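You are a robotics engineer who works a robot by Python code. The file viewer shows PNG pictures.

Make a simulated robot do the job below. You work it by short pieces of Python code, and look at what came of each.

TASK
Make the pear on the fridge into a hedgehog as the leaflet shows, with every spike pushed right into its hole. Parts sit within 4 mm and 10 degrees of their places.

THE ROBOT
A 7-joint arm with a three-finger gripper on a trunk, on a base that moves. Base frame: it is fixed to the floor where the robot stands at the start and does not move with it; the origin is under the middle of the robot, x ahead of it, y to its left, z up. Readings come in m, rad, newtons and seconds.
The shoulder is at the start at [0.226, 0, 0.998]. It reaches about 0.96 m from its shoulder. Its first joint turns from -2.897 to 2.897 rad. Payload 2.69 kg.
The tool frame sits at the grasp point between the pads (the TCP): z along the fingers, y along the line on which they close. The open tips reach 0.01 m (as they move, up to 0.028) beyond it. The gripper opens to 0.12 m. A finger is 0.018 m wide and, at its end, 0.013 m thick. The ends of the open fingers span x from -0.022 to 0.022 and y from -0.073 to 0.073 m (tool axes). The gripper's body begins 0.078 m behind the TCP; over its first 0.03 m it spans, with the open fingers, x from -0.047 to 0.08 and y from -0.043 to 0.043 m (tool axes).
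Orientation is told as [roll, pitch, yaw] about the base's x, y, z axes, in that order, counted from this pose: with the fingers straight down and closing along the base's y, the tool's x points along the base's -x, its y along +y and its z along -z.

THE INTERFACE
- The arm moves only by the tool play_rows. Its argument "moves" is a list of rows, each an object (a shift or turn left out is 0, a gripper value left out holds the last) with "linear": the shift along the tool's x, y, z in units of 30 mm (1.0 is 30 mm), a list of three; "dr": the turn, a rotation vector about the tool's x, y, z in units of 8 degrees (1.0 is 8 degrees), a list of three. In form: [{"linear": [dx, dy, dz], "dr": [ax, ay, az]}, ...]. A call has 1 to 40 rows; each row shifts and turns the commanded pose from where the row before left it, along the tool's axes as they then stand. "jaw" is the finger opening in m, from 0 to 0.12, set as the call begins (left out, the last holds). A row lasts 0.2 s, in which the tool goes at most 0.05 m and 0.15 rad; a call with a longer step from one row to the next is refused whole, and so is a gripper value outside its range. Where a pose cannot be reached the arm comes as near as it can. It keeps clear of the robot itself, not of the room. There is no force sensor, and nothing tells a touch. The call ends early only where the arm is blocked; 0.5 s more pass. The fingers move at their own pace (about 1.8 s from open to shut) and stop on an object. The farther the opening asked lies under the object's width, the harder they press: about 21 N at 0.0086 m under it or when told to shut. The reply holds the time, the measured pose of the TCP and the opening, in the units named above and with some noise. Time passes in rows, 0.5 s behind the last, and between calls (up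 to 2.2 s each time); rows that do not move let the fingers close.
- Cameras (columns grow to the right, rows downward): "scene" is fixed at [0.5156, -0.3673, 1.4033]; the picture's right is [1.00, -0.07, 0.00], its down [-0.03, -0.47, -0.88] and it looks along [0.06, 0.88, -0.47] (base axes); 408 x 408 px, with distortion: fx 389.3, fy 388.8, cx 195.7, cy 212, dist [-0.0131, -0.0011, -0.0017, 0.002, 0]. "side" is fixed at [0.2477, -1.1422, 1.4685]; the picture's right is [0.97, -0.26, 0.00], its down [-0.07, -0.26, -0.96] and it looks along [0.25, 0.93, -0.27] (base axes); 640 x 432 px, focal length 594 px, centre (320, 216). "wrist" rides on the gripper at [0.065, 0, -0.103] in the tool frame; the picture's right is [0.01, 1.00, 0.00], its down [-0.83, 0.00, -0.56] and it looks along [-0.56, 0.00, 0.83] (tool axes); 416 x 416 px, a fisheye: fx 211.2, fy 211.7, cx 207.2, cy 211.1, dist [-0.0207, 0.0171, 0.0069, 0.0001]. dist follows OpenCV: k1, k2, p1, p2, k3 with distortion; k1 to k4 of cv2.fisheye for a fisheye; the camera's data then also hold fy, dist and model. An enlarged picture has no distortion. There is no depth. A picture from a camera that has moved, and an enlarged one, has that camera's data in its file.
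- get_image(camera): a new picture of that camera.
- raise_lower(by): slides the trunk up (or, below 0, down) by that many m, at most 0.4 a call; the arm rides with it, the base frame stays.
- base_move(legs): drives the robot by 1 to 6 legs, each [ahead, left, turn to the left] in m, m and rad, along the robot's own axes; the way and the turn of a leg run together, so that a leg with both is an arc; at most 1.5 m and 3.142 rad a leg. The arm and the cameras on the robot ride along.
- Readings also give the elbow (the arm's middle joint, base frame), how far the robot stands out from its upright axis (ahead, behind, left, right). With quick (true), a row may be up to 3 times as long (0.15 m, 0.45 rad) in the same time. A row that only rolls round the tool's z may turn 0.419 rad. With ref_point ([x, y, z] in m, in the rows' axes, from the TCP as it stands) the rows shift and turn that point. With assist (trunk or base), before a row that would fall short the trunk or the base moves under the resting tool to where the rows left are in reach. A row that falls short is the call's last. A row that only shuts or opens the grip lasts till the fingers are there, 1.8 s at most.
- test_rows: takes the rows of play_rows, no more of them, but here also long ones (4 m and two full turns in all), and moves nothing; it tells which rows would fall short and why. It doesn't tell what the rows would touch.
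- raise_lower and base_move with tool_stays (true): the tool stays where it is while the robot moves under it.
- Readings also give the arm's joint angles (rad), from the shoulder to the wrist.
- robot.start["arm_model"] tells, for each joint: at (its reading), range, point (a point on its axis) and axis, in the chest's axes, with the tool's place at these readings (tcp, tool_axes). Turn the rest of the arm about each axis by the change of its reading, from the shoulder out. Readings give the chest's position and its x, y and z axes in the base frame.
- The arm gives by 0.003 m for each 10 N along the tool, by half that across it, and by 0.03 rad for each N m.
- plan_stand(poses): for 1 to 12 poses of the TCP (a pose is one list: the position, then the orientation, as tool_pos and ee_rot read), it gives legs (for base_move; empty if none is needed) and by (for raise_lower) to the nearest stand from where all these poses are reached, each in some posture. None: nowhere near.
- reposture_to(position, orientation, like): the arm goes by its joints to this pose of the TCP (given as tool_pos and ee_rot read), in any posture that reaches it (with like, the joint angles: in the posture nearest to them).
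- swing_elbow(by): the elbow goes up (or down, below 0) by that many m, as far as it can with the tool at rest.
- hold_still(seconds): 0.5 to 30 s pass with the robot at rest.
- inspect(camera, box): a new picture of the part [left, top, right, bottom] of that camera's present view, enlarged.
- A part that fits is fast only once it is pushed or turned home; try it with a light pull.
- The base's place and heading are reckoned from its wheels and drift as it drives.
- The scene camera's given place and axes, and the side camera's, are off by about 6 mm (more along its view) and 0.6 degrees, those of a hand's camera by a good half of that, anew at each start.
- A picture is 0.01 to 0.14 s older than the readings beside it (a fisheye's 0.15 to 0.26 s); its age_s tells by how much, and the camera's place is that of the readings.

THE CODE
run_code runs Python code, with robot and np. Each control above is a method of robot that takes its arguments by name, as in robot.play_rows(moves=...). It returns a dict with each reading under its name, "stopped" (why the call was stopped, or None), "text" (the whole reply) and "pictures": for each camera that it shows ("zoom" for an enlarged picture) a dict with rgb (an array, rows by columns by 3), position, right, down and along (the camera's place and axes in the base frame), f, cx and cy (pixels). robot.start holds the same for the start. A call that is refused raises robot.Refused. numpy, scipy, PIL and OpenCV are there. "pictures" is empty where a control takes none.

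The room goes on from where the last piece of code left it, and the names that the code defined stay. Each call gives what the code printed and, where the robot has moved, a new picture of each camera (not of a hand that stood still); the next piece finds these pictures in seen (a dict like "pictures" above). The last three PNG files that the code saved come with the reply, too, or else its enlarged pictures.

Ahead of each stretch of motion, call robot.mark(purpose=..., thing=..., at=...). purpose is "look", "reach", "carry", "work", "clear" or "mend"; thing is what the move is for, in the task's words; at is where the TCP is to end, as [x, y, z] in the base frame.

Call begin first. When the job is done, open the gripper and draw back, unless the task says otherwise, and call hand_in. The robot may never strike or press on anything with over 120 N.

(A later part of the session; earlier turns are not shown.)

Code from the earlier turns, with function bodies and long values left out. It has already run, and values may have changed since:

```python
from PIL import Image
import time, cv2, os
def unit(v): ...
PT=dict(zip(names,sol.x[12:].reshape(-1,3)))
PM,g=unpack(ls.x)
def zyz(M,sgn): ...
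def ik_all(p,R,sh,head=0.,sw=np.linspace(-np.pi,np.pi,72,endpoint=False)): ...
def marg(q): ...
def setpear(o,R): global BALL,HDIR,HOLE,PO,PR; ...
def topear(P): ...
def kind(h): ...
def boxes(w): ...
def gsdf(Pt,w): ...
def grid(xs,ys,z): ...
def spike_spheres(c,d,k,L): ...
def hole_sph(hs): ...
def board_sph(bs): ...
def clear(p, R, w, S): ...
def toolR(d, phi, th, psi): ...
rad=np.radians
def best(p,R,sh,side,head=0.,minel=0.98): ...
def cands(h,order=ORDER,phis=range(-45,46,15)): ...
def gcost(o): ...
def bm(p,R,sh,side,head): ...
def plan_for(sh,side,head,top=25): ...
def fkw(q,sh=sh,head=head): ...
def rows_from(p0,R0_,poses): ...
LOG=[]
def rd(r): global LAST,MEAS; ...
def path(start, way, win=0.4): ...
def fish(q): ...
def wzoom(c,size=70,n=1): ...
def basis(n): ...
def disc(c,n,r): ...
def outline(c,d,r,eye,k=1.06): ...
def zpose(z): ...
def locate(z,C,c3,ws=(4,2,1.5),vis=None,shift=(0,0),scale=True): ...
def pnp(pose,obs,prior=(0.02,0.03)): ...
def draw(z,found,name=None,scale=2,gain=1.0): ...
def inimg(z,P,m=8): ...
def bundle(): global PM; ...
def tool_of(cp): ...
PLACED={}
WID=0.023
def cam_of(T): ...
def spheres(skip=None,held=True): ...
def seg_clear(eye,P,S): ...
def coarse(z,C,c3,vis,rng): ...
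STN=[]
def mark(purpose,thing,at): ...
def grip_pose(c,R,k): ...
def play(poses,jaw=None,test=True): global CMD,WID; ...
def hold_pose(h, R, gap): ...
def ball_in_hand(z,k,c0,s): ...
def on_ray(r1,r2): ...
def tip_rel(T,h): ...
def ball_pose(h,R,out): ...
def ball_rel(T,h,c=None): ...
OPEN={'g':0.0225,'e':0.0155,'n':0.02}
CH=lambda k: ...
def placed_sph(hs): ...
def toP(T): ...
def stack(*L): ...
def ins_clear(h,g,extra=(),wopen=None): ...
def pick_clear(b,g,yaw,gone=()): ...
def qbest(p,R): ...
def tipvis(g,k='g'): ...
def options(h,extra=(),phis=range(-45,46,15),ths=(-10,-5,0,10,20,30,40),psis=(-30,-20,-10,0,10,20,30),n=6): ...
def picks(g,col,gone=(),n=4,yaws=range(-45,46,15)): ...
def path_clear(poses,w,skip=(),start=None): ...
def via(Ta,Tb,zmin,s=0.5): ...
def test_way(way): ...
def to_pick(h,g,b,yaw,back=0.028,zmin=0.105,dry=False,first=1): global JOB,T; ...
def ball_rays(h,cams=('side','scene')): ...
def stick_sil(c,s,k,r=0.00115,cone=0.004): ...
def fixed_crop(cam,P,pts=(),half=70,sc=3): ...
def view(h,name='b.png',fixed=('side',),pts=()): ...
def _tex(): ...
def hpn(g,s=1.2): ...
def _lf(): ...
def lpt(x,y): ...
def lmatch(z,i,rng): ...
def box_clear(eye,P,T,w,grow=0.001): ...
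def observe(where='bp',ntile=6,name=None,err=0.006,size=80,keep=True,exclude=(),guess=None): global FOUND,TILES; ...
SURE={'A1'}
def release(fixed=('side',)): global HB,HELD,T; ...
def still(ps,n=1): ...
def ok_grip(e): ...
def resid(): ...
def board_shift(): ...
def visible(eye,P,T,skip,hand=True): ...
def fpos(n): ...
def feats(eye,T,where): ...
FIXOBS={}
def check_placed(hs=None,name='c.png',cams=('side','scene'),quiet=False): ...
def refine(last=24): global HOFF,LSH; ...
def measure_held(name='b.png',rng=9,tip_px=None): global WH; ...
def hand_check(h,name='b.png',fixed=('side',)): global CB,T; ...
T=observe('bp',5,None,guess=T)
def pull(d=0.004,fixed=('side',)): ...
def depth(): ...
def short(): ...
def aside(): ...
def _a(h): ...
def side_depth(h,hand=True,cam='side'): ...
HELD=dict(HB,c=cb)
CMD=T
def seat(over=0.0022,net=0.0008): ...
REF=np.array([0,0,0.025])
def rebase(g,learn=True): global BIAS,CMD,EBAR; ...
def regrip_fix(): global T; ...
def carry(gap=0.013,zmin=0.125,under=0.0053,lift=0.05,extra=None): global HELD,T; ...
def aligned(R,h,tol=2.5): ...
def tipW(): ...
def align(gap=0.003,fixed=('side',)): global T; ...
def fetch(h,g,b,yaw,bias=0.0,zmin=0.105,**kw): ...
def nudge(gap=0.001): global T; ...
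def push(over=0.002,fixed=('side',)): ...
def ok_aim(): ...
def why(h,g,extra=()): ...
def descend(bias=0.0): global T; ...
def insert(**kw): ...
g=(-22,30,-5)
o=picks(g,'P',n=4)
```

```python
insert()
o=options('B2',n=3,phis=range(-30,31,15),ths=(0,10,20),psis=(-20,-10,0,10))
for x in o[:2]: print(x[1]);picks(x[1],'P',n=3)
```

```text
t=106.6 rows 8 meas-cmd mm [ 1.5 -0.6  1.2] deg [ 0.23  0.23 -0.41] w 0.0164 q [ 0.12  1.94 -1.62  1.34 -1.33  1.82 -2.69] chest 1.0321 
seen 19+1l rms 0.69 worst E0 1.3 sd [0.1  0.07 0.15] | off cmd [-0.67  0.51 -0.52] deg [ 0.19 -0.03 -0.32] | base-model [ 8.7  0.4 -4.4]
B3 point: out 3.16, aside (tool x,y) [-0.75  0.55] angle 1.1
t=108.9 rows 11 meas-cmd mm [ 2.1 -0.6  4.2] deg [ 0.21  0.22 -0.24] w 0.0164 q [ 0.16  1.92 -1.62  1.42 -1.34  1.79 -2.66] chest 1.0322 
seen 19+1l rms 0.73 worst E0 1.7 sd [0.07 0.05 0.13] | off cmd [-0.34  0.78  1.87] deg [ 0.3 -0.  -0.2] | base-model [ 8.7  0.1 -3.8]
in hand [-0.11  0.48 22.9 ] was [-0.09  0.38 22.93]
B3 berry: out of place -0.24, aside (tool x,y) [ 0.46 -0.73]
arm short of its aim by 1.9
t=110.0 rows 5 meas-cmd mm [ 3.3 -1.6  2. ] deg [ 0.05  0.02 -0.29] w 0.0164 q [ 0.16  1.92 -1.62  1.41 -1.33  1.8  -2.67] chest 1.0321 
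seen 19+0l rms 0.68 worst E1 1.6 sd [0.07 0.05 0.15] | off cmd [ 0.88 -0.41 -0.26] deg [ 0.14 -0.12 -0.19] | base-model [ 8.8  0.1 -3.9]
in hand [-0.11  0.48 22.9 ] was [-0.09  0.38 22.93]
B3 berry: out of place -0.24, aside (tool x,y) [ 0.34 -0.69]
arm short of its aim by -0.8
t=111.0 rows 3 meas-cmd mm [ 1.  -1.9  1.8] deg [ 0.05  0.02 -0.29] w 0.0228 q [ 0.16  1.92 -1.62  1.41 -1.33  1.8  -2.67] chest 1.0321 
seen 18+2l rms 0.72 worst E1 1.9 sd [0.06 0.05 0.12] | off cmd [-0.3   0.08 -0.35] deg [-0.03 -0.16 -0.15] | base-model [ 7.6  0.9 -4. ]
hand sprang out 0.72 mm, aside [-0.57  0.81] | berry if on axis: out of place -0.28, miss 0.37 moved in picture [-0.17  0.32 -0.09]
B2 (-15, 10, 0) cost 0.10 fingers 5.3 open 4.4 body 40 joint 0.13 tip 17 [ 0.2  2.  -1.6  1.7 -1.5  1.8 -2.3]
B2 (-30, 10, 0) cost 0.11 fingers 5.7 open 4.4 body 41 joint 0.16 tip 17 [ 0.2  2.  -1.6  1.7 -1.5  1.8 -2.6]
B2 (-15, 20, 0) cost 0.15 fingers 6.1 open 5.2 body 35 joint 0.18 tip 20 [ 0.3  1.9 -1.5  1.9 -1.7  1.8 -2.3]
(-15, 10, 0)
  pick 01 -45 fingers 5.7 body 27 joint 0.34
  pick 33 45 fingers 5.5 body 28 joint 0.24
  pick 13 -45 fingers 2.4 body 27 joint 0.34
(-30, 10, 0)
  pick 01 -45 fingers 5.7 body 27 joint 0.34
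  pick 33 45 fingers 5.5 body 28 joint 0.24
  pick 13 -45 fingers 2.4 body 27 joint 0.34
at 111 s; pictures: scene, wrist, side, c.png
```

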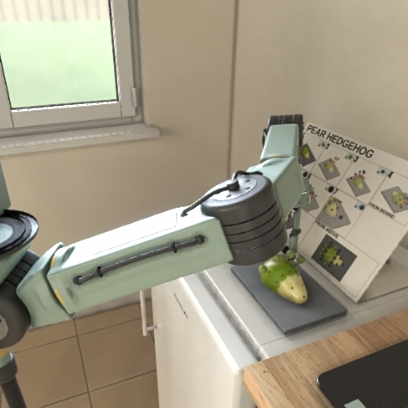

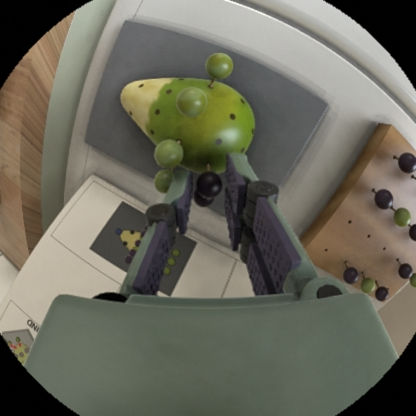

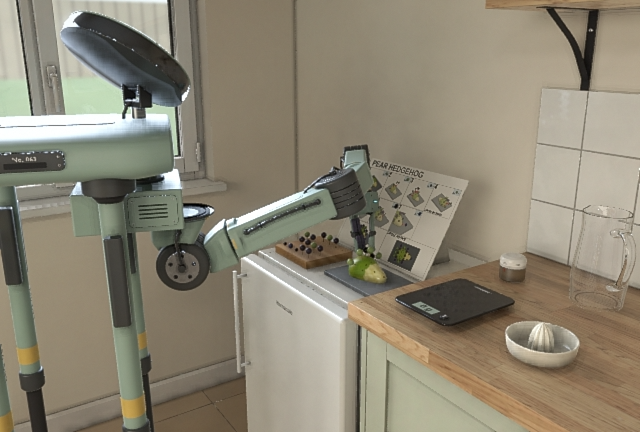

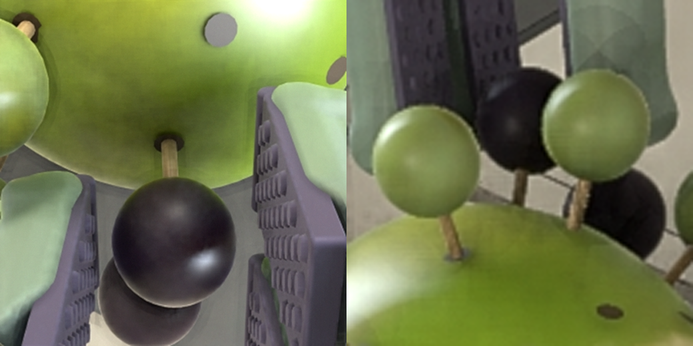

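```python
def cycle(h,g,b,yaw,wopen=None,**kw):
    print('clearances',(np.array(ins_clear(h,g,wopen=wopen))*1000).round(1),(np.array(pick_clear(b,g,yaw))*1000).round(1))
    fetch(h,g,b,yaw,**kw);im=Image.open('b.png');im.resize((346,346),Image.LANCZOS).save('a.png')
    if wopen: JOB['open']=wopen
    insert()
cycle('B2',(-22,10,0),'01',-45)
o=options('B0',n=3,phis=range(-60,61,15),ths=(-10,-5,0,10),psis=(-20,-10,0,10));picks(o[0][1],'P',n=3)
o=options('B1',('B0',),n=3,phis=range(-60,61,15),ths=(0,10,20,30),psis=(-30,-20,-10,0,10));picks(o[0][1],'P',n=3);
```

```text
clearances [ 5.7  4.6 40.1] [ 5.7 26.8]
way: fingers 8.7 body 31.9
t=113.7 rows 13 meas-cmd mm [ 1.8 -1.5  3.2] deg [0.02 0.5  0.14] w 0.0228 q [ 0.17  1.87 -1.42  1.86 -1.34  1.47 -2.53] chest 1.0307 
seen 8+2l rms 0.42 worst h30 0.7 sd [0.13 0.17 0.35] | off cmd [ 1.08 -2.3   1.16] deg [-0.08  0.2   0.3 ] | base-model [10.   2.4 -4.1]
side off nominal: A1 [ 0.  -0.1] A0 [-0.6 -0.5] A2 [-0.2  0.4] A3 [-0.3  0.3] B4 [0.  0.5] B3 [0.2 0.3]
scene off nominal: A3 [-0.4  0.4] B4 [0.1 0.6]
t=115.6 rows 9 meas-cmd mm [1.2 0.3 4.9] deg [-0.14  0.36  0.07] w 0.0228 q [ 0.16  1.85 -1.46  1.86 -1.37  1.45 -2.53] chest 1.0307 
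seen 8+3l rms 0.66 worst h30 1.1 sd [0.14 0.19 0.32] | off cmd [0.88 0.58 1.6 ] deg [-0.09  0.07  0.13] | base-model [ 8.9  2.4 -2.8]
berry in hand [ 0.07  1.43 23.82]
way: fingers 18.2 body 27.3 spike 12.2
t=120.0 rows 19 meas-cmd mm [ 1.2 -1.7  1.4] deg [ 0.41  0.04 -0.3 ] w 0.017 q [ 0.15  2.03 -1.6   1.66 -1.47  1.83 -2.44] chest 1.0313 
held: berry [ 0.12  0.52 24.07] by grip [ 0.2  0.5 23.9] by size [-0.2  0.5 24.8] w 0.017 stick turned deg [-0.8  1.8] score 10.2
seen 14+3l rms 0.50 worst D2 0.9 sd [0.1  0.1  0.09] | off cmd [ 0.52 -0.63 -0.77] deg [ 0.33 -0.24 -0.23] | base-model [ 8.4  1.8 -3.8]
B2 point: out 11.83, aside (tool x,y) [0.11 1.13] angle 1.7
t=121.7 rows 8 meas-cmd mm [ 1.2 -1.6  3.1] deg [ 0.24  0.16 -0.19] w 0.017 q [ 0.17  2.02 -1.6   1.67 -1.48  1.82 -2.44] chest 1.0313 
seen 13+3l rms 0.48 worst h22 1.0 sd [0.09 0.1  0.1 ] | off cmd [-0.23 -0.04  0.02] deg [ 0.17 -0.09 -0.11] | base-model [ 8.1  0.9 -2.9]
B2 point: out 3.13, aside (tool x,y) [-0.07  0.13] angle 1.8
t=124.0 rows 11 meas-cmd mm [0.9 0.2 4. ] deg [-0.05  0.24 -0.25] w 0.017 q [ 0.18  2.   -1.62  1.7  -1.5   1.8  -2.43] chest 1.0313 
seen 10+2l rms 0.42 worst B0 0.8 sd [0.14 0.08 0.27] | off cmd [-1.53 -0.58  1.54] deg [-0.02  0.03 -0.1 ] | base-model [10.6  0.8 -3.6]
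in hand [ 0.07  0.34 23.76] was [ 0.12  0.52 24.07]
B2 berry: out of place 0.19, aside (tool x,y) [0.56 0.16]
arm short of its aim by 2.1
t=125.1 rows 5 meas-cmd mm [ 0.5 -0.6  2. ] deg [-0.05  0.24 -0.25] w 0.017 q [ 0.18  2.   -1.62  1.7  -1.49  1.8  -2.43] chest 1.0312 
seen 10+3l rms 0.48 worst B0 1.0 sd [0.13 0.09 0.26] | off cmd [-0.63 -0.39 -0.17] deg [-0.16 -0.   -0.14] | base-model [ 9.2  1.7 -3.9]
in hand [ 0.07  0.34 23.74] was [ 0.12  0.52 24.07]
B2 berry: out of place 1.16, aside (tool x,y) [0.38 0.11]
arm short of its aim by 0.1
Traceback (most recent call last):
  File "code70", line 7, in <module>
    cycle('B2',(-22,10,0),'01',-45)
    ~~~~~^^^^^^^^^^^^^^^^^^^^^^^^^^
  File "code70", line 6, in cycle
    insert()
    ~~~~~~^^
  File "code68", line 6, in insert
    seat(**kw);release();os.remove('b.png');im=Image.open('c.png');im.resize((im.width*2//3,im.height*2//3),Image.LANCZOS).save('c.png')
    ~~~~^^^^^^
  File "code60", line 4, in seat
    pull(max(short(),0.8)/1000+net);print('arm short of its aim by %.1f'%short());assert depth()<1.0,'came out'
                                                                                         ^^^^^^^^^^^
AssertionError: came out
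at 125 s; pictures: scene, wrist, side, a.png, b.png, c.png
```

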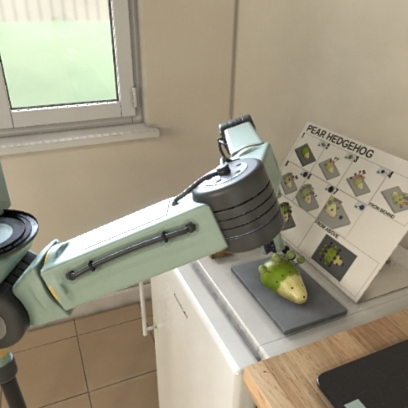

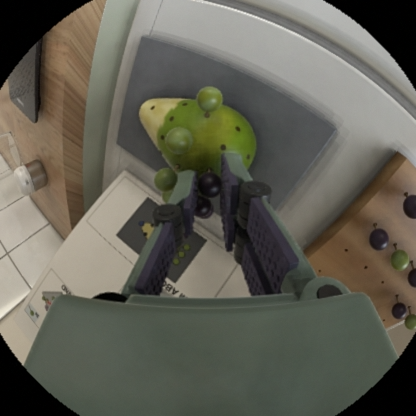

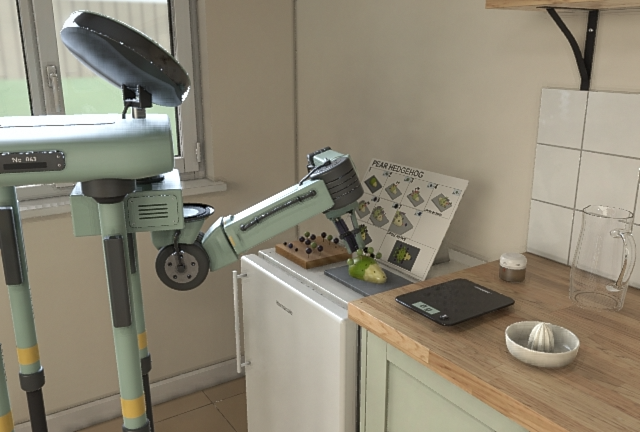

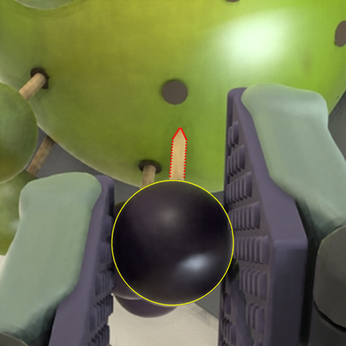

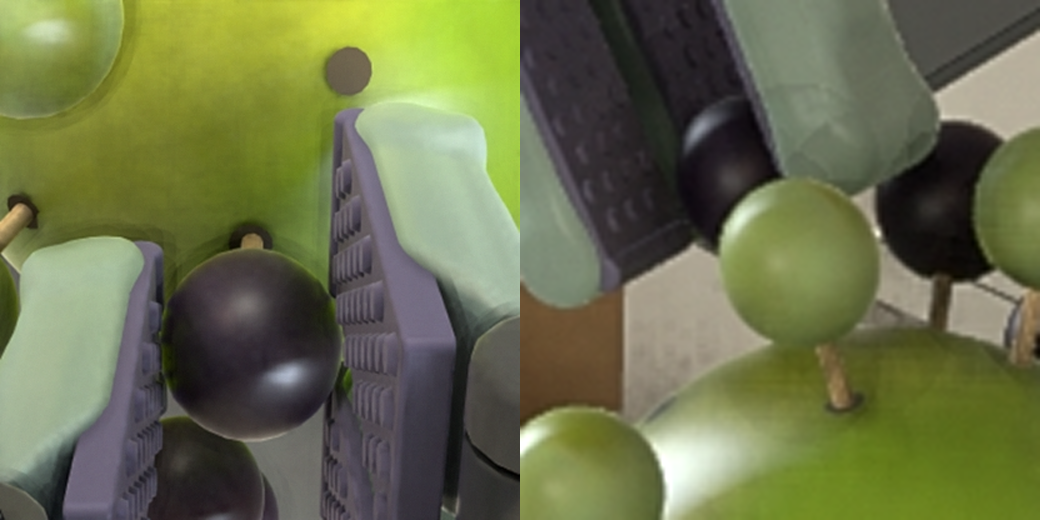

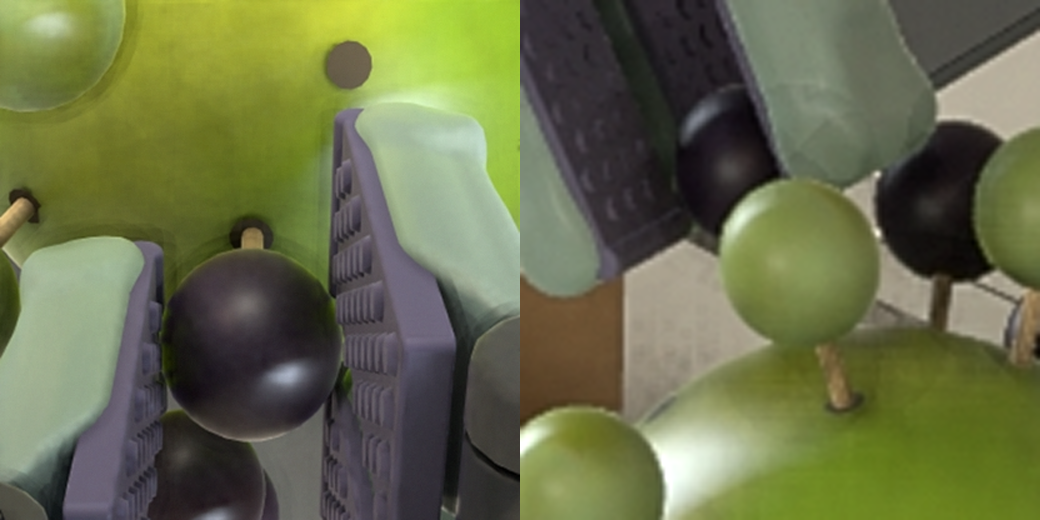

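```python
def press(over):
    h=JOB['h'];d=(depth()-short())/1000+over   # the aim's present depth, to the new one
    play(still(path(CMD,[(CMD[0]-HDIR[h]*d,CMD[1],0.015)],0.2)));hand_check(h);print('arm short of its aim by %.1f'%short())
press(0.0036);side_depth('B2')
```

```text
t=126.4 rows 6 meas-cmd mm [-1.2 -1.8  6.4] deg [ 0.29  0.33 -0.07] w 0.017 q [ 0.19  2.   -1.62  1.7  -1.5   1.8  -2.42] chest 1.0313 
seen 10+2l rms 0.52 worst B0 0.8 sd [0.14 0.08 0.27] | off cmd [-2.16 -0.37  2.6 ] deg [ 0.2   0.01 -0.01] | base-model [ 8.1  1.5 -2.3]
in hand [ 0.06  0.34 23.7 ] was [ 0.12  0.52 24.07]
B2 berry: out of place -0.26, aside (tool x,y) [0.35 0.15]
arm short of its aim by 3.3
  side B2 out -0.30 miss 0.04 fit 0.17 of 0.28
at 126 s; pictures: scene, wrist, side, b.png
```

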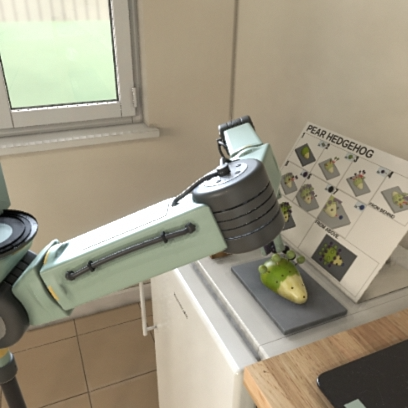

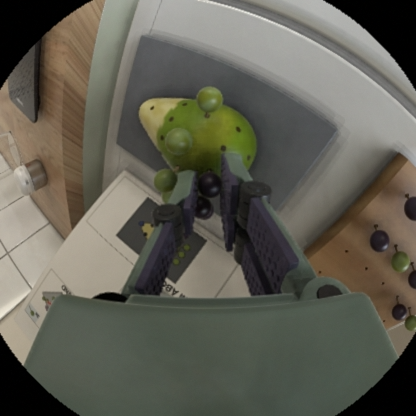

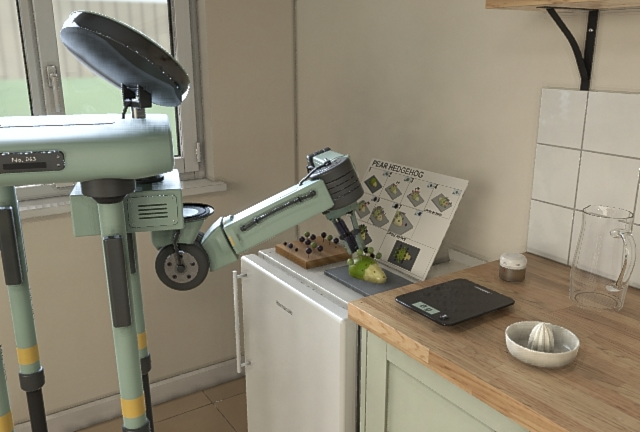

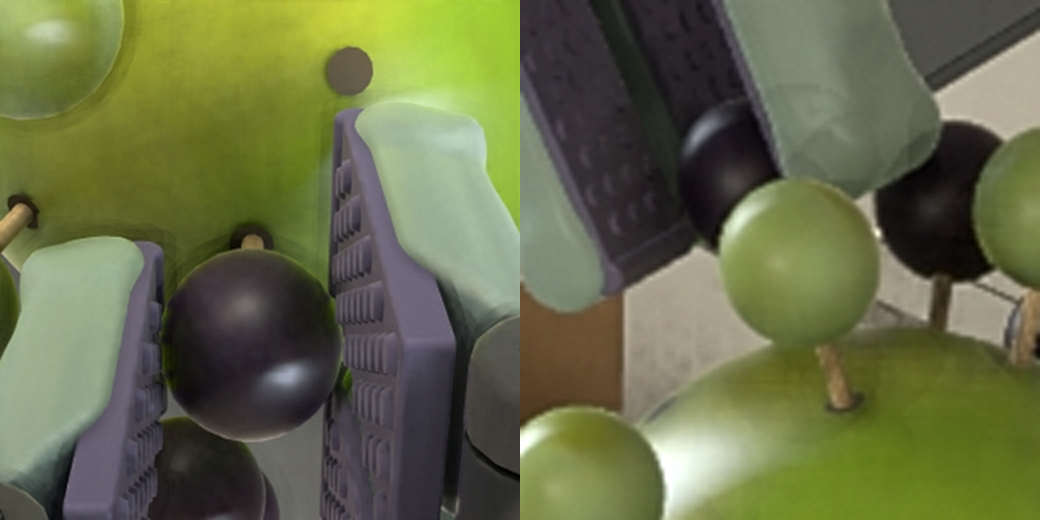

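```python
pull(short()/1000+0.0006);print('arm short of its aim by %.1f'%short());side_depth('B2');os.remove('c.png')
```

```text
t=127.5 rows 5 meas-cmd mm [ 0.7 -1.7  1.9] deg [-0.14  0.45 -0.08] w 0.017 q [ 0.18  2.   -1.62  1.7  -1.49  1.8  -2.43] chest 1.0312 
seen 10+2l rms 0.48 worst B0 0.8 sd [0.14 0.09 0.26] | off cmd [-0.34  0.18 -0.9 ] deg [-0.35  0.11 -0.07] | base-model [ 7.5  1.2 -3.3]
in hand [ 0.06  0.33 23.68] was [ 0.12  0.52 24.07]
B2 berry: out of place -0.27, aside (tool x,y) [-0.17 -0.04]
arm short of its aim by -0.6
hidden
at 128 s; pictures: scene, wrist, side, 761_zoom.png, 762_zoom.png, 763_zoom.png
```

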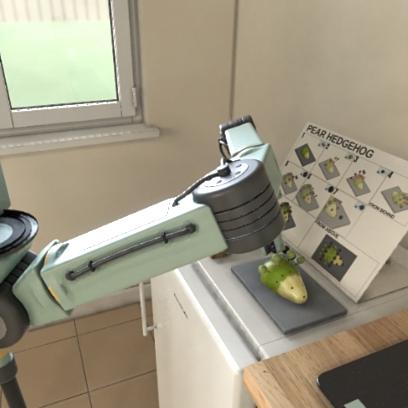

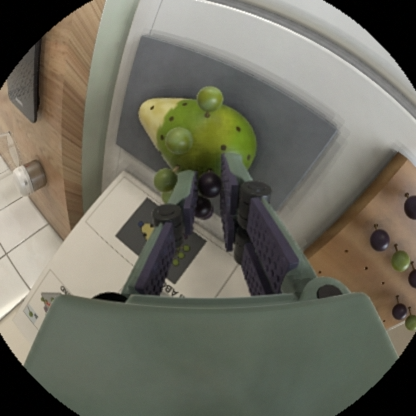

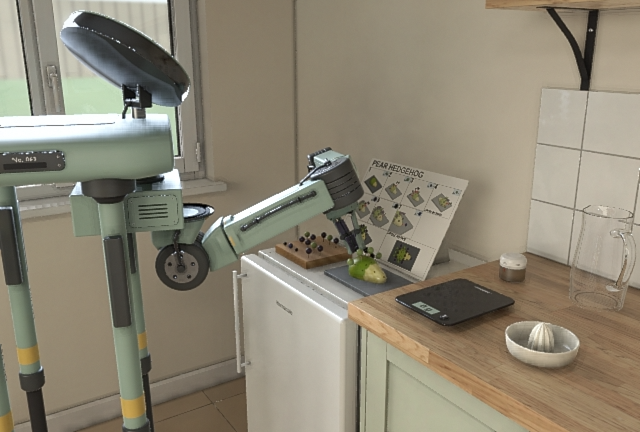

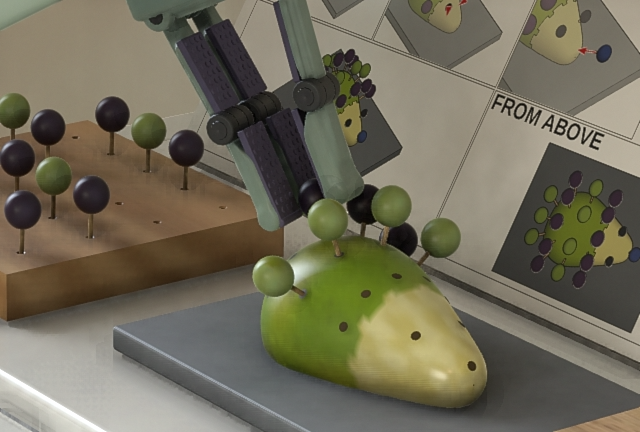

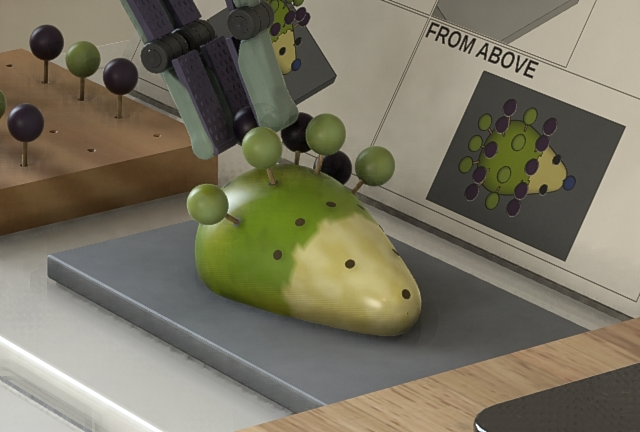

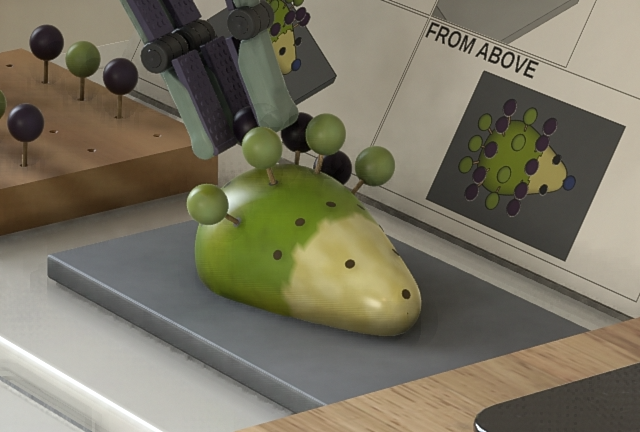

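```python
pull(0.0016);print('arm short of its aim by %.1f'%short());im=Image.open('c.png');im.resize((im.width*2//3,im.height*2//3),Image.LANCZOS).save('c.png')
```

```text
t=128.6 rows 5 meas-cmd mm [ 1.9 -1.7  1.3] deg [ 0.01  0.39 -0.08] w 0.017 q [ 0.18  2.   -1.62  1.7  -1.49  1.8  -2.43] chest 1.0313 
seen 10+3l rms 0.48 worst B0 1.0 sd [0.13 0.09 0.27] | off cmd [-0.25  0.04 -1.02] deg [-0.14  0.13 -0.01] | base-model [ 8.   0.3 -3.8]
in hand [ 0.06  0.33 23.68] was [ 0.12  0.52 24.07]
B2 berry: out of place 1.18, aside (tool x,y) [-0.03 -0.01]
arm short of its aim by -0.8
at 129 s; pictures: scene, wrist, side, c.png
```

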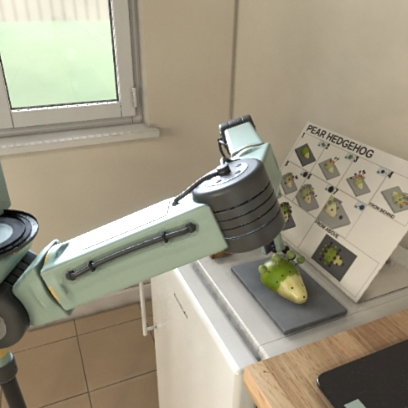

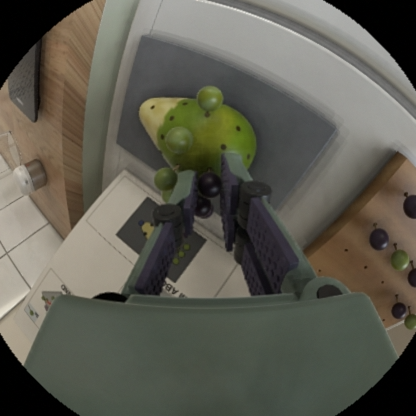

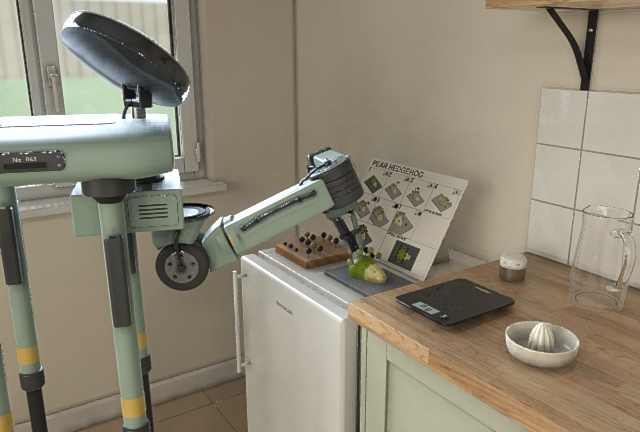

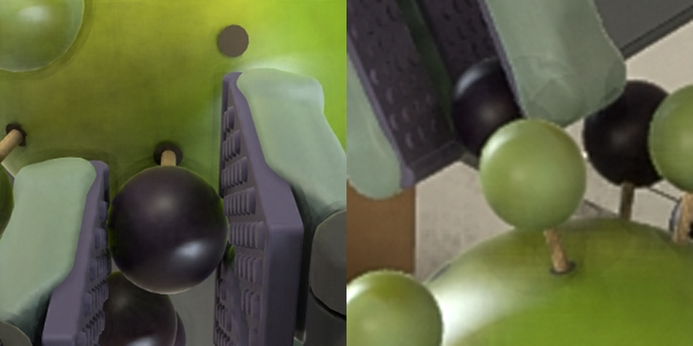

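```python
pull(0.0015);print('arm short of its aim by %.1f'%short());im=Image.open('c.png');im.resize((im.width*2//3,im.height*2//3),Image.LANCZOS).save('c.png')
for l in LOG[-7:]: print(l['time'],l['joint angles'])
```

```text
t=129.7 rows 5 meas-cmd mm [1.  0.6 1.6] deg [-0.32  0.43 -0.08] w 0.017 q [ 0.18  2.   -1.61  1.69 -1.49  1.8  -2.43] chest 1.0312 
seen 10+3l rms 0.43 worst B0 0.9 sd [0.13 0.09 0.27] | off cmd [-0.15  0.16 -1.14] deg [-0.34  0.22 -0.03] | base-model [ 9.7  1.9 -3.4]
in hand [ 0.06  0.34 23.68] was [ 0.12  0.52 24.07]
B2 berry: out of place 2.52, aside (tool x,y) [-0.13 -0.08]
arm short of its aim by -0.9
121.7 [0.166, 2.018, -1.6, 1.672, -1.477, 1.822, -2.436]
124.0 [0.185, 1.998, -1.618, 1.702, -1.496, 1.799, -2.426]
125.1 [0.183, 2.0, -1.616, 1.698, -1.492, 1.801, -2.426]
126.4 [0.188, 1.998, -1.618, 1.705, -1.499, 1.796, -2.424]
127.5 [0.185, 1.997, -1.618, 1.698, -1.494, 1.798, -2.431]
128.6 [0.183, 2.0, -1.616, 1.698, -1.494, 1.799, -2.429]
129.7 [0.183, 2.0, -1.614, 1.693, -1.489, 1.801, -2.433]
at 130 s; pictures: scene, wrist, side, c.png
```

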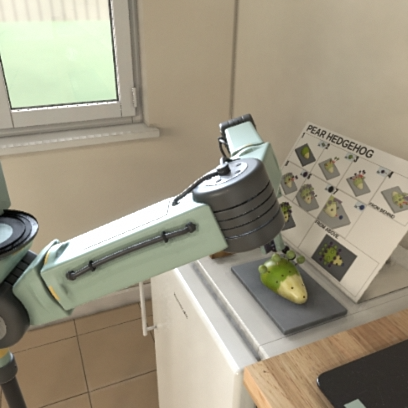

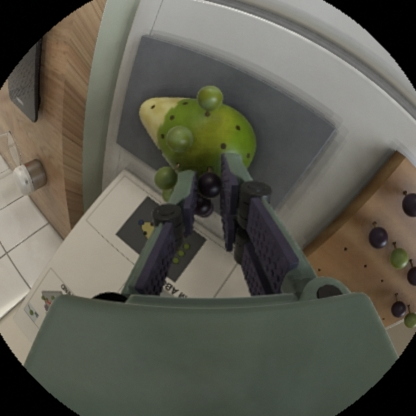

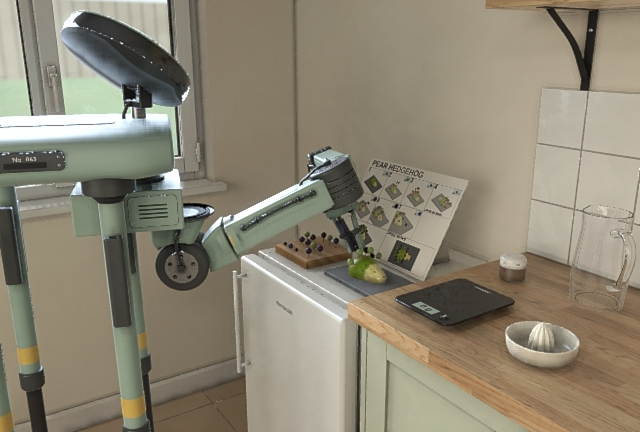

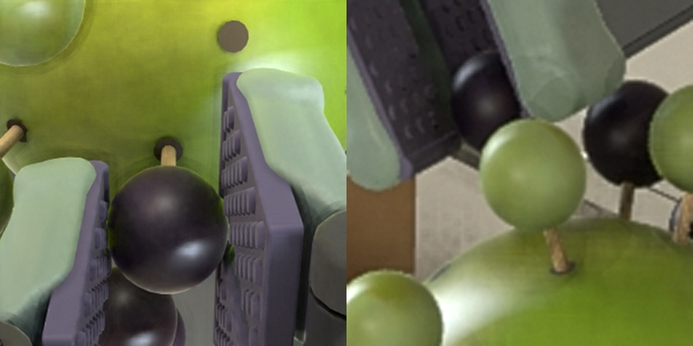

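```python
h='B2';d=(depth()-short())/1000+0.0065
play([CMD]+still(path(CMD,[(CMD[0]-HDIR[h]*d,CMD[1],0.015)],0.2)),jaw=0.008);hand_check(h);print('arm short of its aim by %.1f'%short())
pull(short()/1000+0.002);print('arm short of its aim by %.1f'%short())
for n in('b.png','c.png'): im=Image.open(n);im.resize((im.width*2//3,im.height*2//3),Image.LANCZOS).save(n)
```

```text
t=131.9 rows 9 meas-cmd mm [-1.5 -1.3  8.6] deg [0.37 0.43 0.04] w 0.017 q [ 0.19  2.   -1.62  1.7  -1.5   1.79 -2.43] chest 1.0313 
seen 10+3l rms 0.45 worst B0 1.0 sd [0.13 0.08 0.25] | off cmd [-3.52 -0.12  5.13] deg [0.24 0.09 0.05] | base-model [ 8.7  0.6 -2.6]
in hand [ 0.06  0.28 23.66] was [ 0.12  0.52 24.07]
B2 berry: out of place -0.30, aside (tool x,y) [0.12 0.01]
arm short of its aim by 6.2
t=133.4 rows 7 meas-cmd mm [1.6 0.1 1. ] deg [-0.19  0.55 -0.14] w 0.017 q [ 0.18  2.   -1.62  1.7  -1.49  1.8  -2.43] chest 1.0322 
seen 10+3l rms 0.49 worst B0 0.9 sd [0.13 0.09 0.27] | off cmd [-0.26  0.16 -0.85] deg [-0.31  0.2  -0.14] | base-model [ 9.5  1.  -4.3]
in hand [ 0.06  0.29 23.67] was [ 0.12  0.52 24.07]
B2 berry: out of place 1.06, aside (tool x,y) [-0.11 -0.16]
arm short of its aim by -0.6
at 133 s; pictures: scene, wrist, side, b.png, c.png
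```

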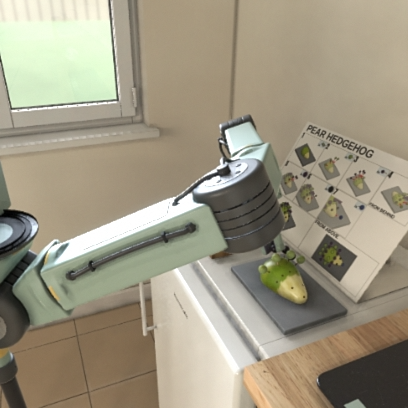

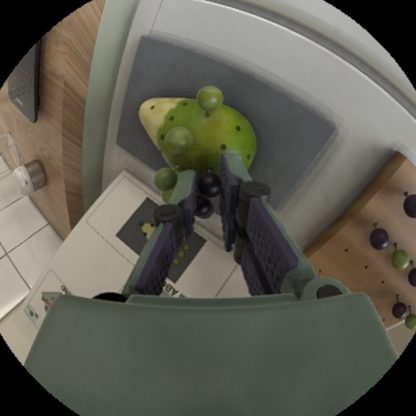

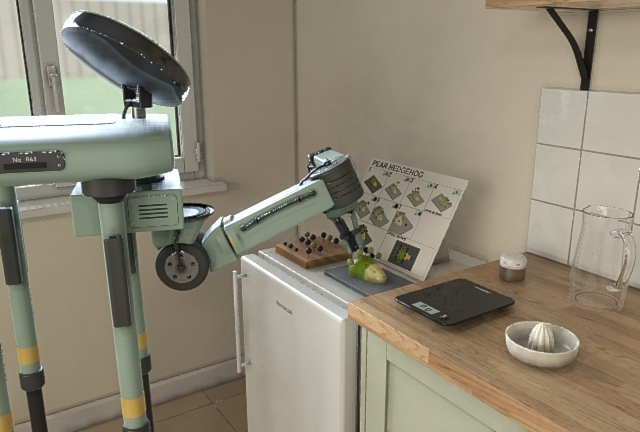

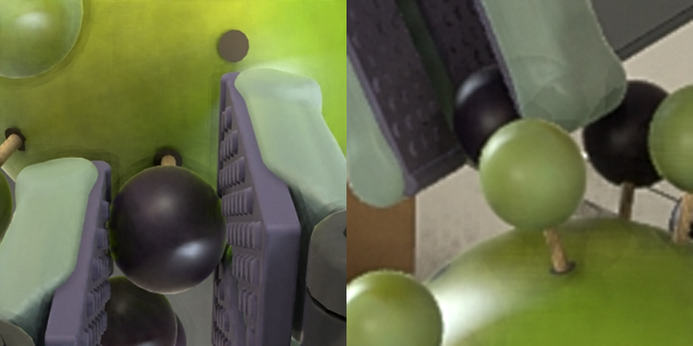

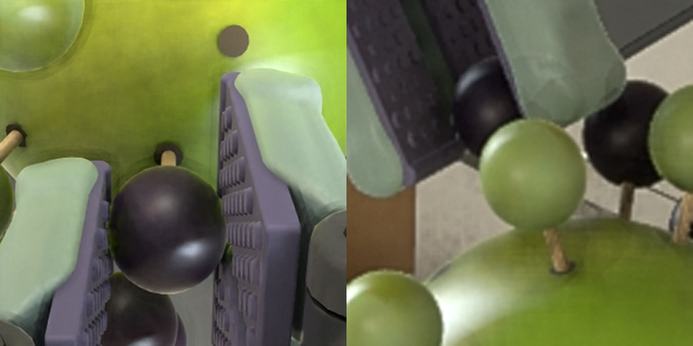

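```python
def ease():
    h=JOB['h'];play(still(path(CMD,[(CMD[0]+HDIR[h]*max(short()-0.6,0.3)/1000,CMD[1],0.02)],0.2))[:-1])
def small(n='c.png'): im=Image.open(n);im.resize((im.width*2//3,im.height*2//3),Image.LANCZOS).save(n)
press(0.003);ease();release();small();os.remove('b.png');check_placed(name=None);refine()
for h in('A1','A0'):
    o=options(h,n=3,phis=range(-45,46,15),ths=(-10,0,10),psis=(-10,0,10,20))
```

```text
t=134.7 rows 6 meas-cmd mm [-0.3 -1.5  6.2] deg [ 0.26  0.25 -0.02] w 0.017 q [ 0.19  2.   -1.62  1.7  -1.5   1.79 -2.42] chest 1.0323 
seen 10+2l rms 0.45 worst B0 0.8 sd [0.14 0.08 0.26] | off cmd [-1.94 -0.08  2.06] deg [0.19 0.05 0.  ] | base-model [ 8.4  0.8 -1.9]
in hand [ 0.09  0.43 23.89] was [ 0.12  0.52 24.07]
B2 berry: out of place -0.50, aside (tool x,y) [0.05 0.18]
arm short of its aim by 2.7
t=135.6 rows 4 meas-cmd mm [ 0.8 -1.6  4.3] deg [0.37 0.3  0.04] w 0.017 q [ 0.19  2.   -1.62  1.71 -1.5   1.79 -2.42] chest 1.0323 
t=136.6 rows 3 meas-cmd mm [ 2.2 -2.   1.8] deg [-0.08  0.6   0.04] w 0.0224 q [ 0.19  2.   -1.62  1.71 -1.49  1.79 -2.43] chest 1.0322 
seen 9+2l rms 0.51 worst B0 0.8 sd [0.19 0.09 0.37] | off cmd [-0.53 -1.4  -0.81] deg [-0.11  0.35  0.04] | base-model [ 9.3  0.1 -3.5]
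hand sprang out -1.06 mm, aside [1.17 0.57] | berry if on axis: out of place -0.14, miss 0.11 moved in picture [-0.23 -0.3  -0.12]
side off nominal: A0 [-0.6 -0.5] A2 [-0.2  0.4] A3 [-0.3  0.3] B4 [-0.   0.5]
scene off nominal: A1 [ 0.1 -0.1] A0 [-0.6 -0.2] A3 [-0.4  0.4] B4 [-0.   0.6]
rms 0.36 leaflet [-0.48 -1.59  1.07] holes [-0.51 -0.63  0.87] | A1 out 0.2 aside 0.0 (sd 0.1); A0 out 0.9 aside 0.1 (sd 0.1); A2 out -0.4 aside 0.1 (sd 0.1); A3 out -0.5 aside 0.1 (sd 0.4); B4 out -0.5 aside 0.3 (sd 1.0); B3 out -0.2 aside 0.2 (sd 1.1); B2 out 0.0 aside 0.0 (sd 1.7)
A1 (15, 10, 0) cost 0.07 fingers 5.1 open 3.8 body 36 joint 0.32 tip 17 [ 0.6  1.8 -1.4  2.1 -1.8  1.6 -1.6]
A1 (15, 10, -10) cost 0.15 fingers 6.1 open 4.6 body 37 joint 0.39 tip 18 [ 0.7  1.7 -1.3  2.2 -1.8  1.4 -1.7]
A1 (30, 10, -10) cost 0.20 fingers 5.2 open 4.6 body 36 joint 0.37 tip 18 [ 0.7  1.7 -1.3  2.2 -1.8  1.5 -1.4]
A0 (-45, -10, -10) cost 1.20 fingers 7.6 open 7.4 body 34 joint 0.12 tip 1 [ 0.7  1.9 -1.5  2.4 -2.   1.4 -2.4]
A0 (0, -10, 10) cost 1.23 fingers 6.6 open 7.8 body 36 joint 0.12 tip 0 [ 0.6  2.  -1.5  2.4 -2.   1.6 -1.4]
A0 (-30, -10, -10) cost 1.29 fingers 9.5 open 10.7 body 36 joint 0.10 tip 1 [ 0.8  2.  -1.5  2.4 -1.9  1.2 -2.2]
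at 137 s; pictures: scene, wrist, side, c.png
```

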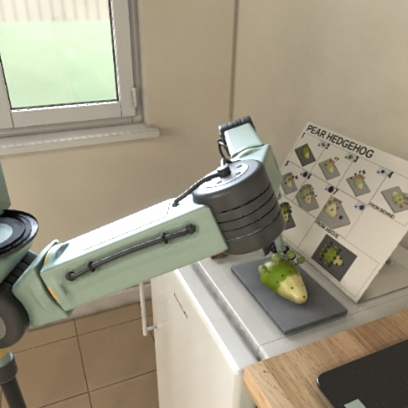

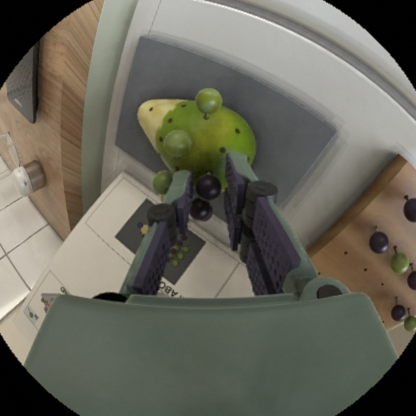

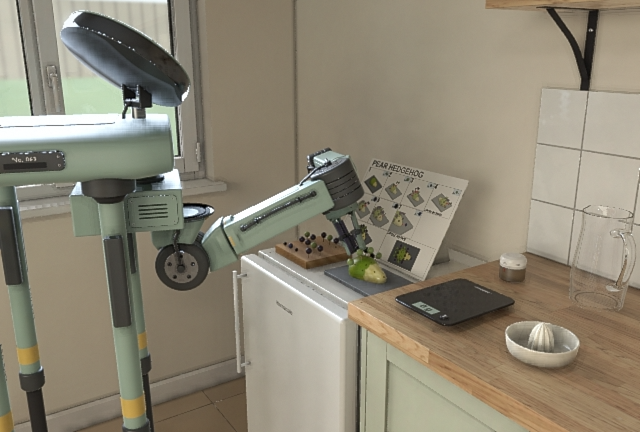

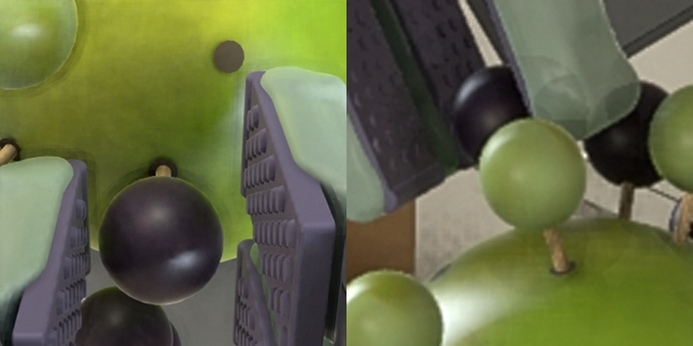

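```python
def tap_pose(h,R,out): return BALL[h]+HDIR[h]*out-R@np.array([0,-0.006,0.0265+0.0094])
def to_tap(h,g,back,jaw=None):
    global T
    rebase(0.0,False);R=PR@toolR(PM[h][1],*rad(g));A=(CMD[0]-CMD[1][:,2]*back,CMD[1]);B=(tap_pose(h,R,0.008),R)
    V=via(A,(tap_pose(h,R,0.016),R),0.0,0.5);m=V[0]+V[1][:,2]*0.022;c=PO+PR@[-0.018,0,0.012];V=(V[0]+unit(m-c)*max(0.088-np.linalg.norm(m-c),0),V[1])
    ps=still(path(CMD,[(CMD[0]-CMD[1][:,2]*back*0.5,CMD[1],0.05),A+(0.1,),V+(0.12,),(tap_pose(h,R,0.016),R,0.12),B+(0.05,)]));cl=path_clear(ps,WID);print(cl[:,0].round(0),cl[:,1].min())
    assert cl[4:,0].min()>3 and cl[:,1].min()>10
    mark('mend','green spike',tap_pose(h,R,0));play(ps);T=observe('bp',5,None)
def tap(h,over,jaw=None):
    global T
    rebase(0.4);R=CMD[1];play([CMD]*(2 if jaw is not None else 0)+still(path(CMD,[(tap_pose(h,R,-over),R,0.018)])),jaw=jaw);T=observe('bp',5,None,err=0.004)
    print('tip short of its aim by %.1f'%((T[0]+T[1]@REF-CMD[0]-CMD[1]@REF)@HDIR[h]*1000));side_depth(h)
    Image.fromarray(fixed_crop('side',BALL[h],(),65,3)).save('c.png')
to_tap('A1',(0,0,0),0.026);tap('A1',0.003,0.002)
```

```text
[ 2.  2.  2.  4.  7. 10. 12. 14. 14. 14. 14. 15. 15. 15. 14. 13. 12. 11. 10.  8.  8.  8.  8.  8.  8.  8.] 32.303351918043084
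t=139.3 rows 13 meas-cmd mm [ 0.5 -1.1  4.5] deg [-0.02  0.05 -0.09] w 0.0224 q [ 0.55  1.88 -1.32  1.97 -1.5   1.6  -2.  ] chest 1.0306 
seen 14+5l rms 0.64 worst B0 1.4 sd [0.14 0.08 0.15] | off cmd [-1.08 -0.47  0.89] deg [-0.18  0.02  0.1 ] | base-model [ 9.   1.1 -2.5]
t=142.1 rows 11 meas-cmd mm [-0.3 -2.7  3.3] deg [ 0.07  0.04 -0.03] w 0.0 q [ 0.55  1.87 -1.34  1.98 -1.52  1.59 -2.  ] chest 1.0307 
seen 11+2l rms 0.47 worst B0 1.1 sd [0.15 0.06 0.13] | off cmd [-0.87 -1.44  2.17] deg [-0.03 -0.09  0.04] | base-model [ 8.   1.8 -4.9]
tip short of its aim by 2.6
  side A1 out -0.56 miss 0.02 fit 0.54 of 0.64
at 142 s; pictures: scene, wrist, side, c.png
```

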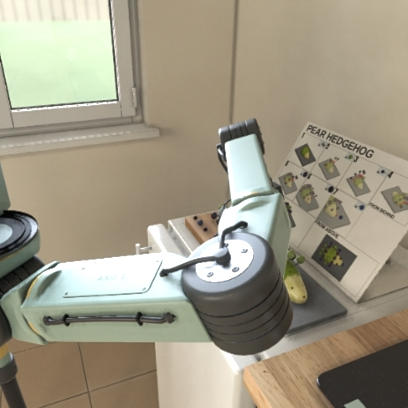

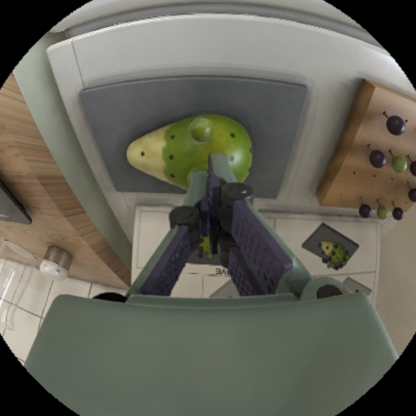

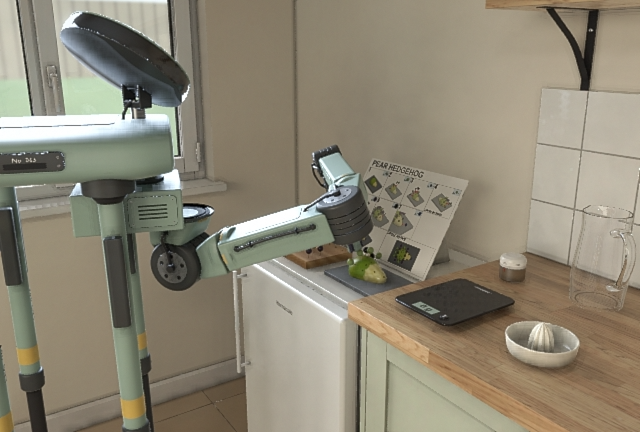

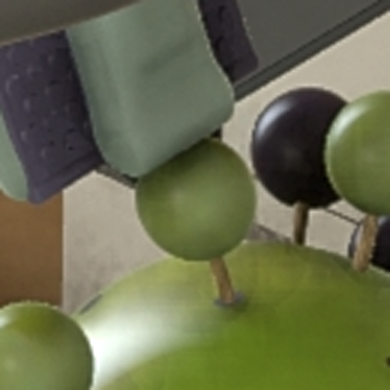

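```python
def moved(h,out):
    PLACED[h]=BALL[h]+HDIR[h]*out;SURE.discard(h)
    for s in STN:
        if 'obs' in s: s['obs']=[o for o in s['obs'] if o[0]!='p'+h]
    for k in[k for k in FIXOBS if k[1]==h]: FIXOBS.pop(k)
moved('A1',-0.0005)
to_tap('A0',(0,-10,10),0.014);tap('A0',0.0027);moved('A0',-0.0005)
```

```text
[-2.  0.  3.  6.  9. 12. 14. 16. 16. 16. 14. 13. 11.  9.  8.  7.  7.  7.  7.  7.  7.  7.] 41.46937275775311
t=144.4 rows 11 meas-cmd mm [ 0.1 -1.5  1. ] deg [0.24 0.14 0.12] w 0.0 q [ 0.54  1.92 -1.47  2.43 -2.02  1.68 -1.45] chest 1.031 
seen 6+3l rms 0.36 worst E0 0.5 sd [0.21 0.11 0.12] | off cmd [ 0.13 -1.01 -2.4 ] deg [ 0.04  0.06 -0.02] | base-model [ 8.6  2.7 -2.6]
t=146.1 rows 8 meas-cmd mm [-0.6 -3.3  4.1] deg [0.22 0.03 0.05] w 0.0 q [ 0.52  1.92 -1.48  2.41 -2.03  1.66 -1.46] chest 1.0311 
seen 6+3l rms 0.33 worst D0 0.4 sd [0.19 0.1  0.11] | off cmd [-1.65 -1.95  1.05] deg [-0.05  0.02 -0.  ] | base-model [ 8.1  1.4 -3.1]
tip short of its aim by 2.3
  side A0 out 0.05 miss 0.94 fit 0.51 of 0.61
at 146 s; pictures: scene, wrist, side, c.png
```

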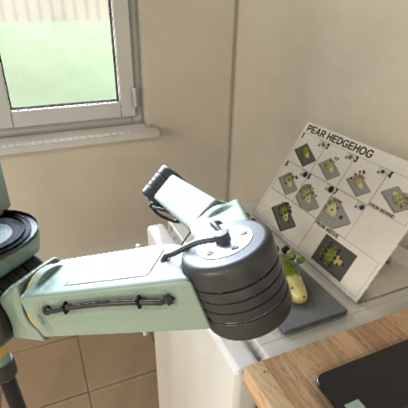

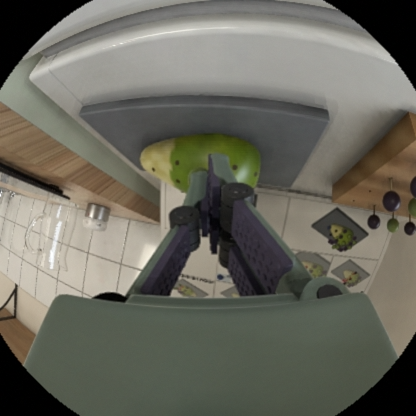

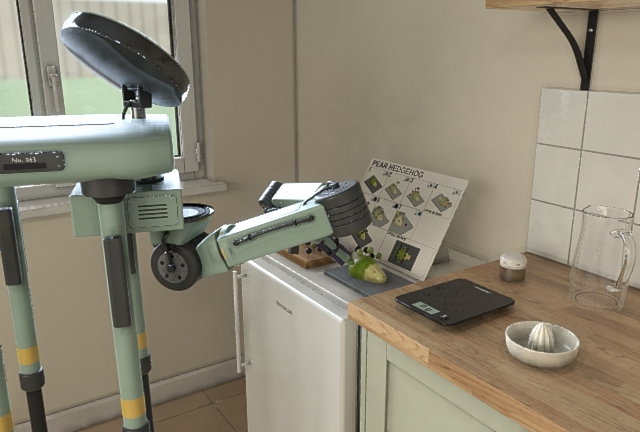

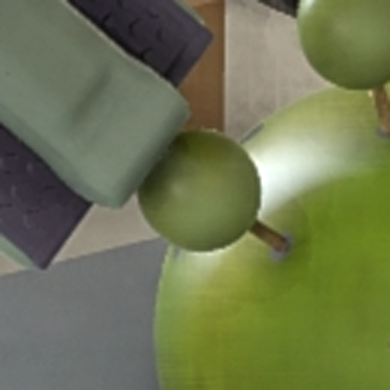

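```python
def seat(over=0.003,net=0.0004):
    ok_aim();push(over);print('arm short of its aim by %.1f'%short());assert -2<depth()<0.9,'not home'
    if short()<1.9: press(over+0.0012)
    d0=depth();pull(max(short(),0.8)/1000+net);print('arm short of its aim by %.1f'%short())
    if depth()-d0>0.4: print('pull moved it; pressing again');press(0.003);assert depth()<d0+0.3;ease()
o=options('B0',n=3,phis=range(-60,61,15),ths=(-10,-5,0,10),psis=(-20,-10,0,10));picks(o[0][1],'P',n=3)
o=options('B1',('B0',),n=3,phis=range(-60,61,15),ths=(0,10,20,30),psis=(-30,-20,-10,0,10));picks(o[0][1],'P',n=3);
```

```text
B0 (-45, 0, -10) cost 0.23 fingers 4.7 open 4.6 body 32 joint 0.15 tip 13 [ 0.3  2.  -1.7  2.4 -2.2  1.8 -2.2]
B0 (-60, 0, -10) cost 0.33 fingers 9.7 open 9.9 body 29 joint 0.12 tip 13 [ 0.2  2.  -1.7  2.3 -2.1  1.8 -2.4]
B0 (-45, -5, -10) cost 0.45 fingers 4.3 open 4.2 body 32 joint 0.11 tip 8 [ 0.2  2.  -1.7  2.3 -2.1  1.8 -2.2]
  pick 00 -45 fingers 10.5 body 28 joint 0.30
  pick 00 -30 fingers 13.6 body 32 joint 0.34
  pick 13 -45 fingers 6.2 body 27 joint 0.26
B1 (45, 20, -20) cost 0.56 fingers 4.8 open 5.7 body 25 joint 0.15 tip 21 [ 0.3  2.  -1.7  2.4 -2.3  1.8 -0.7]
B1 (30, 20, -20) cost 0.60 fingers 4.3 open 4.0 body 27 joint 0.13 tip 21 [ 0.4  2.  -1.7  2.4 -2.3  1.6 -1. ]
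B1 (30, 30, -20) cost 1.10 fingers 4.2 open 3.8 body 23 joint 0.09 tip 22 [ 0.3  2.  -1.8  2.5 -2.5  1.8 -0.9]
  pick 00 45 fingers 5.2 body 48 joint 0.32
  pick 00 30 fingers 7.2 body 46 joint 0.38
  pick 13 45 fingers 4.9 body 28 joint 0.32
at 146 s; pictures: none, as the robot has not moved
```

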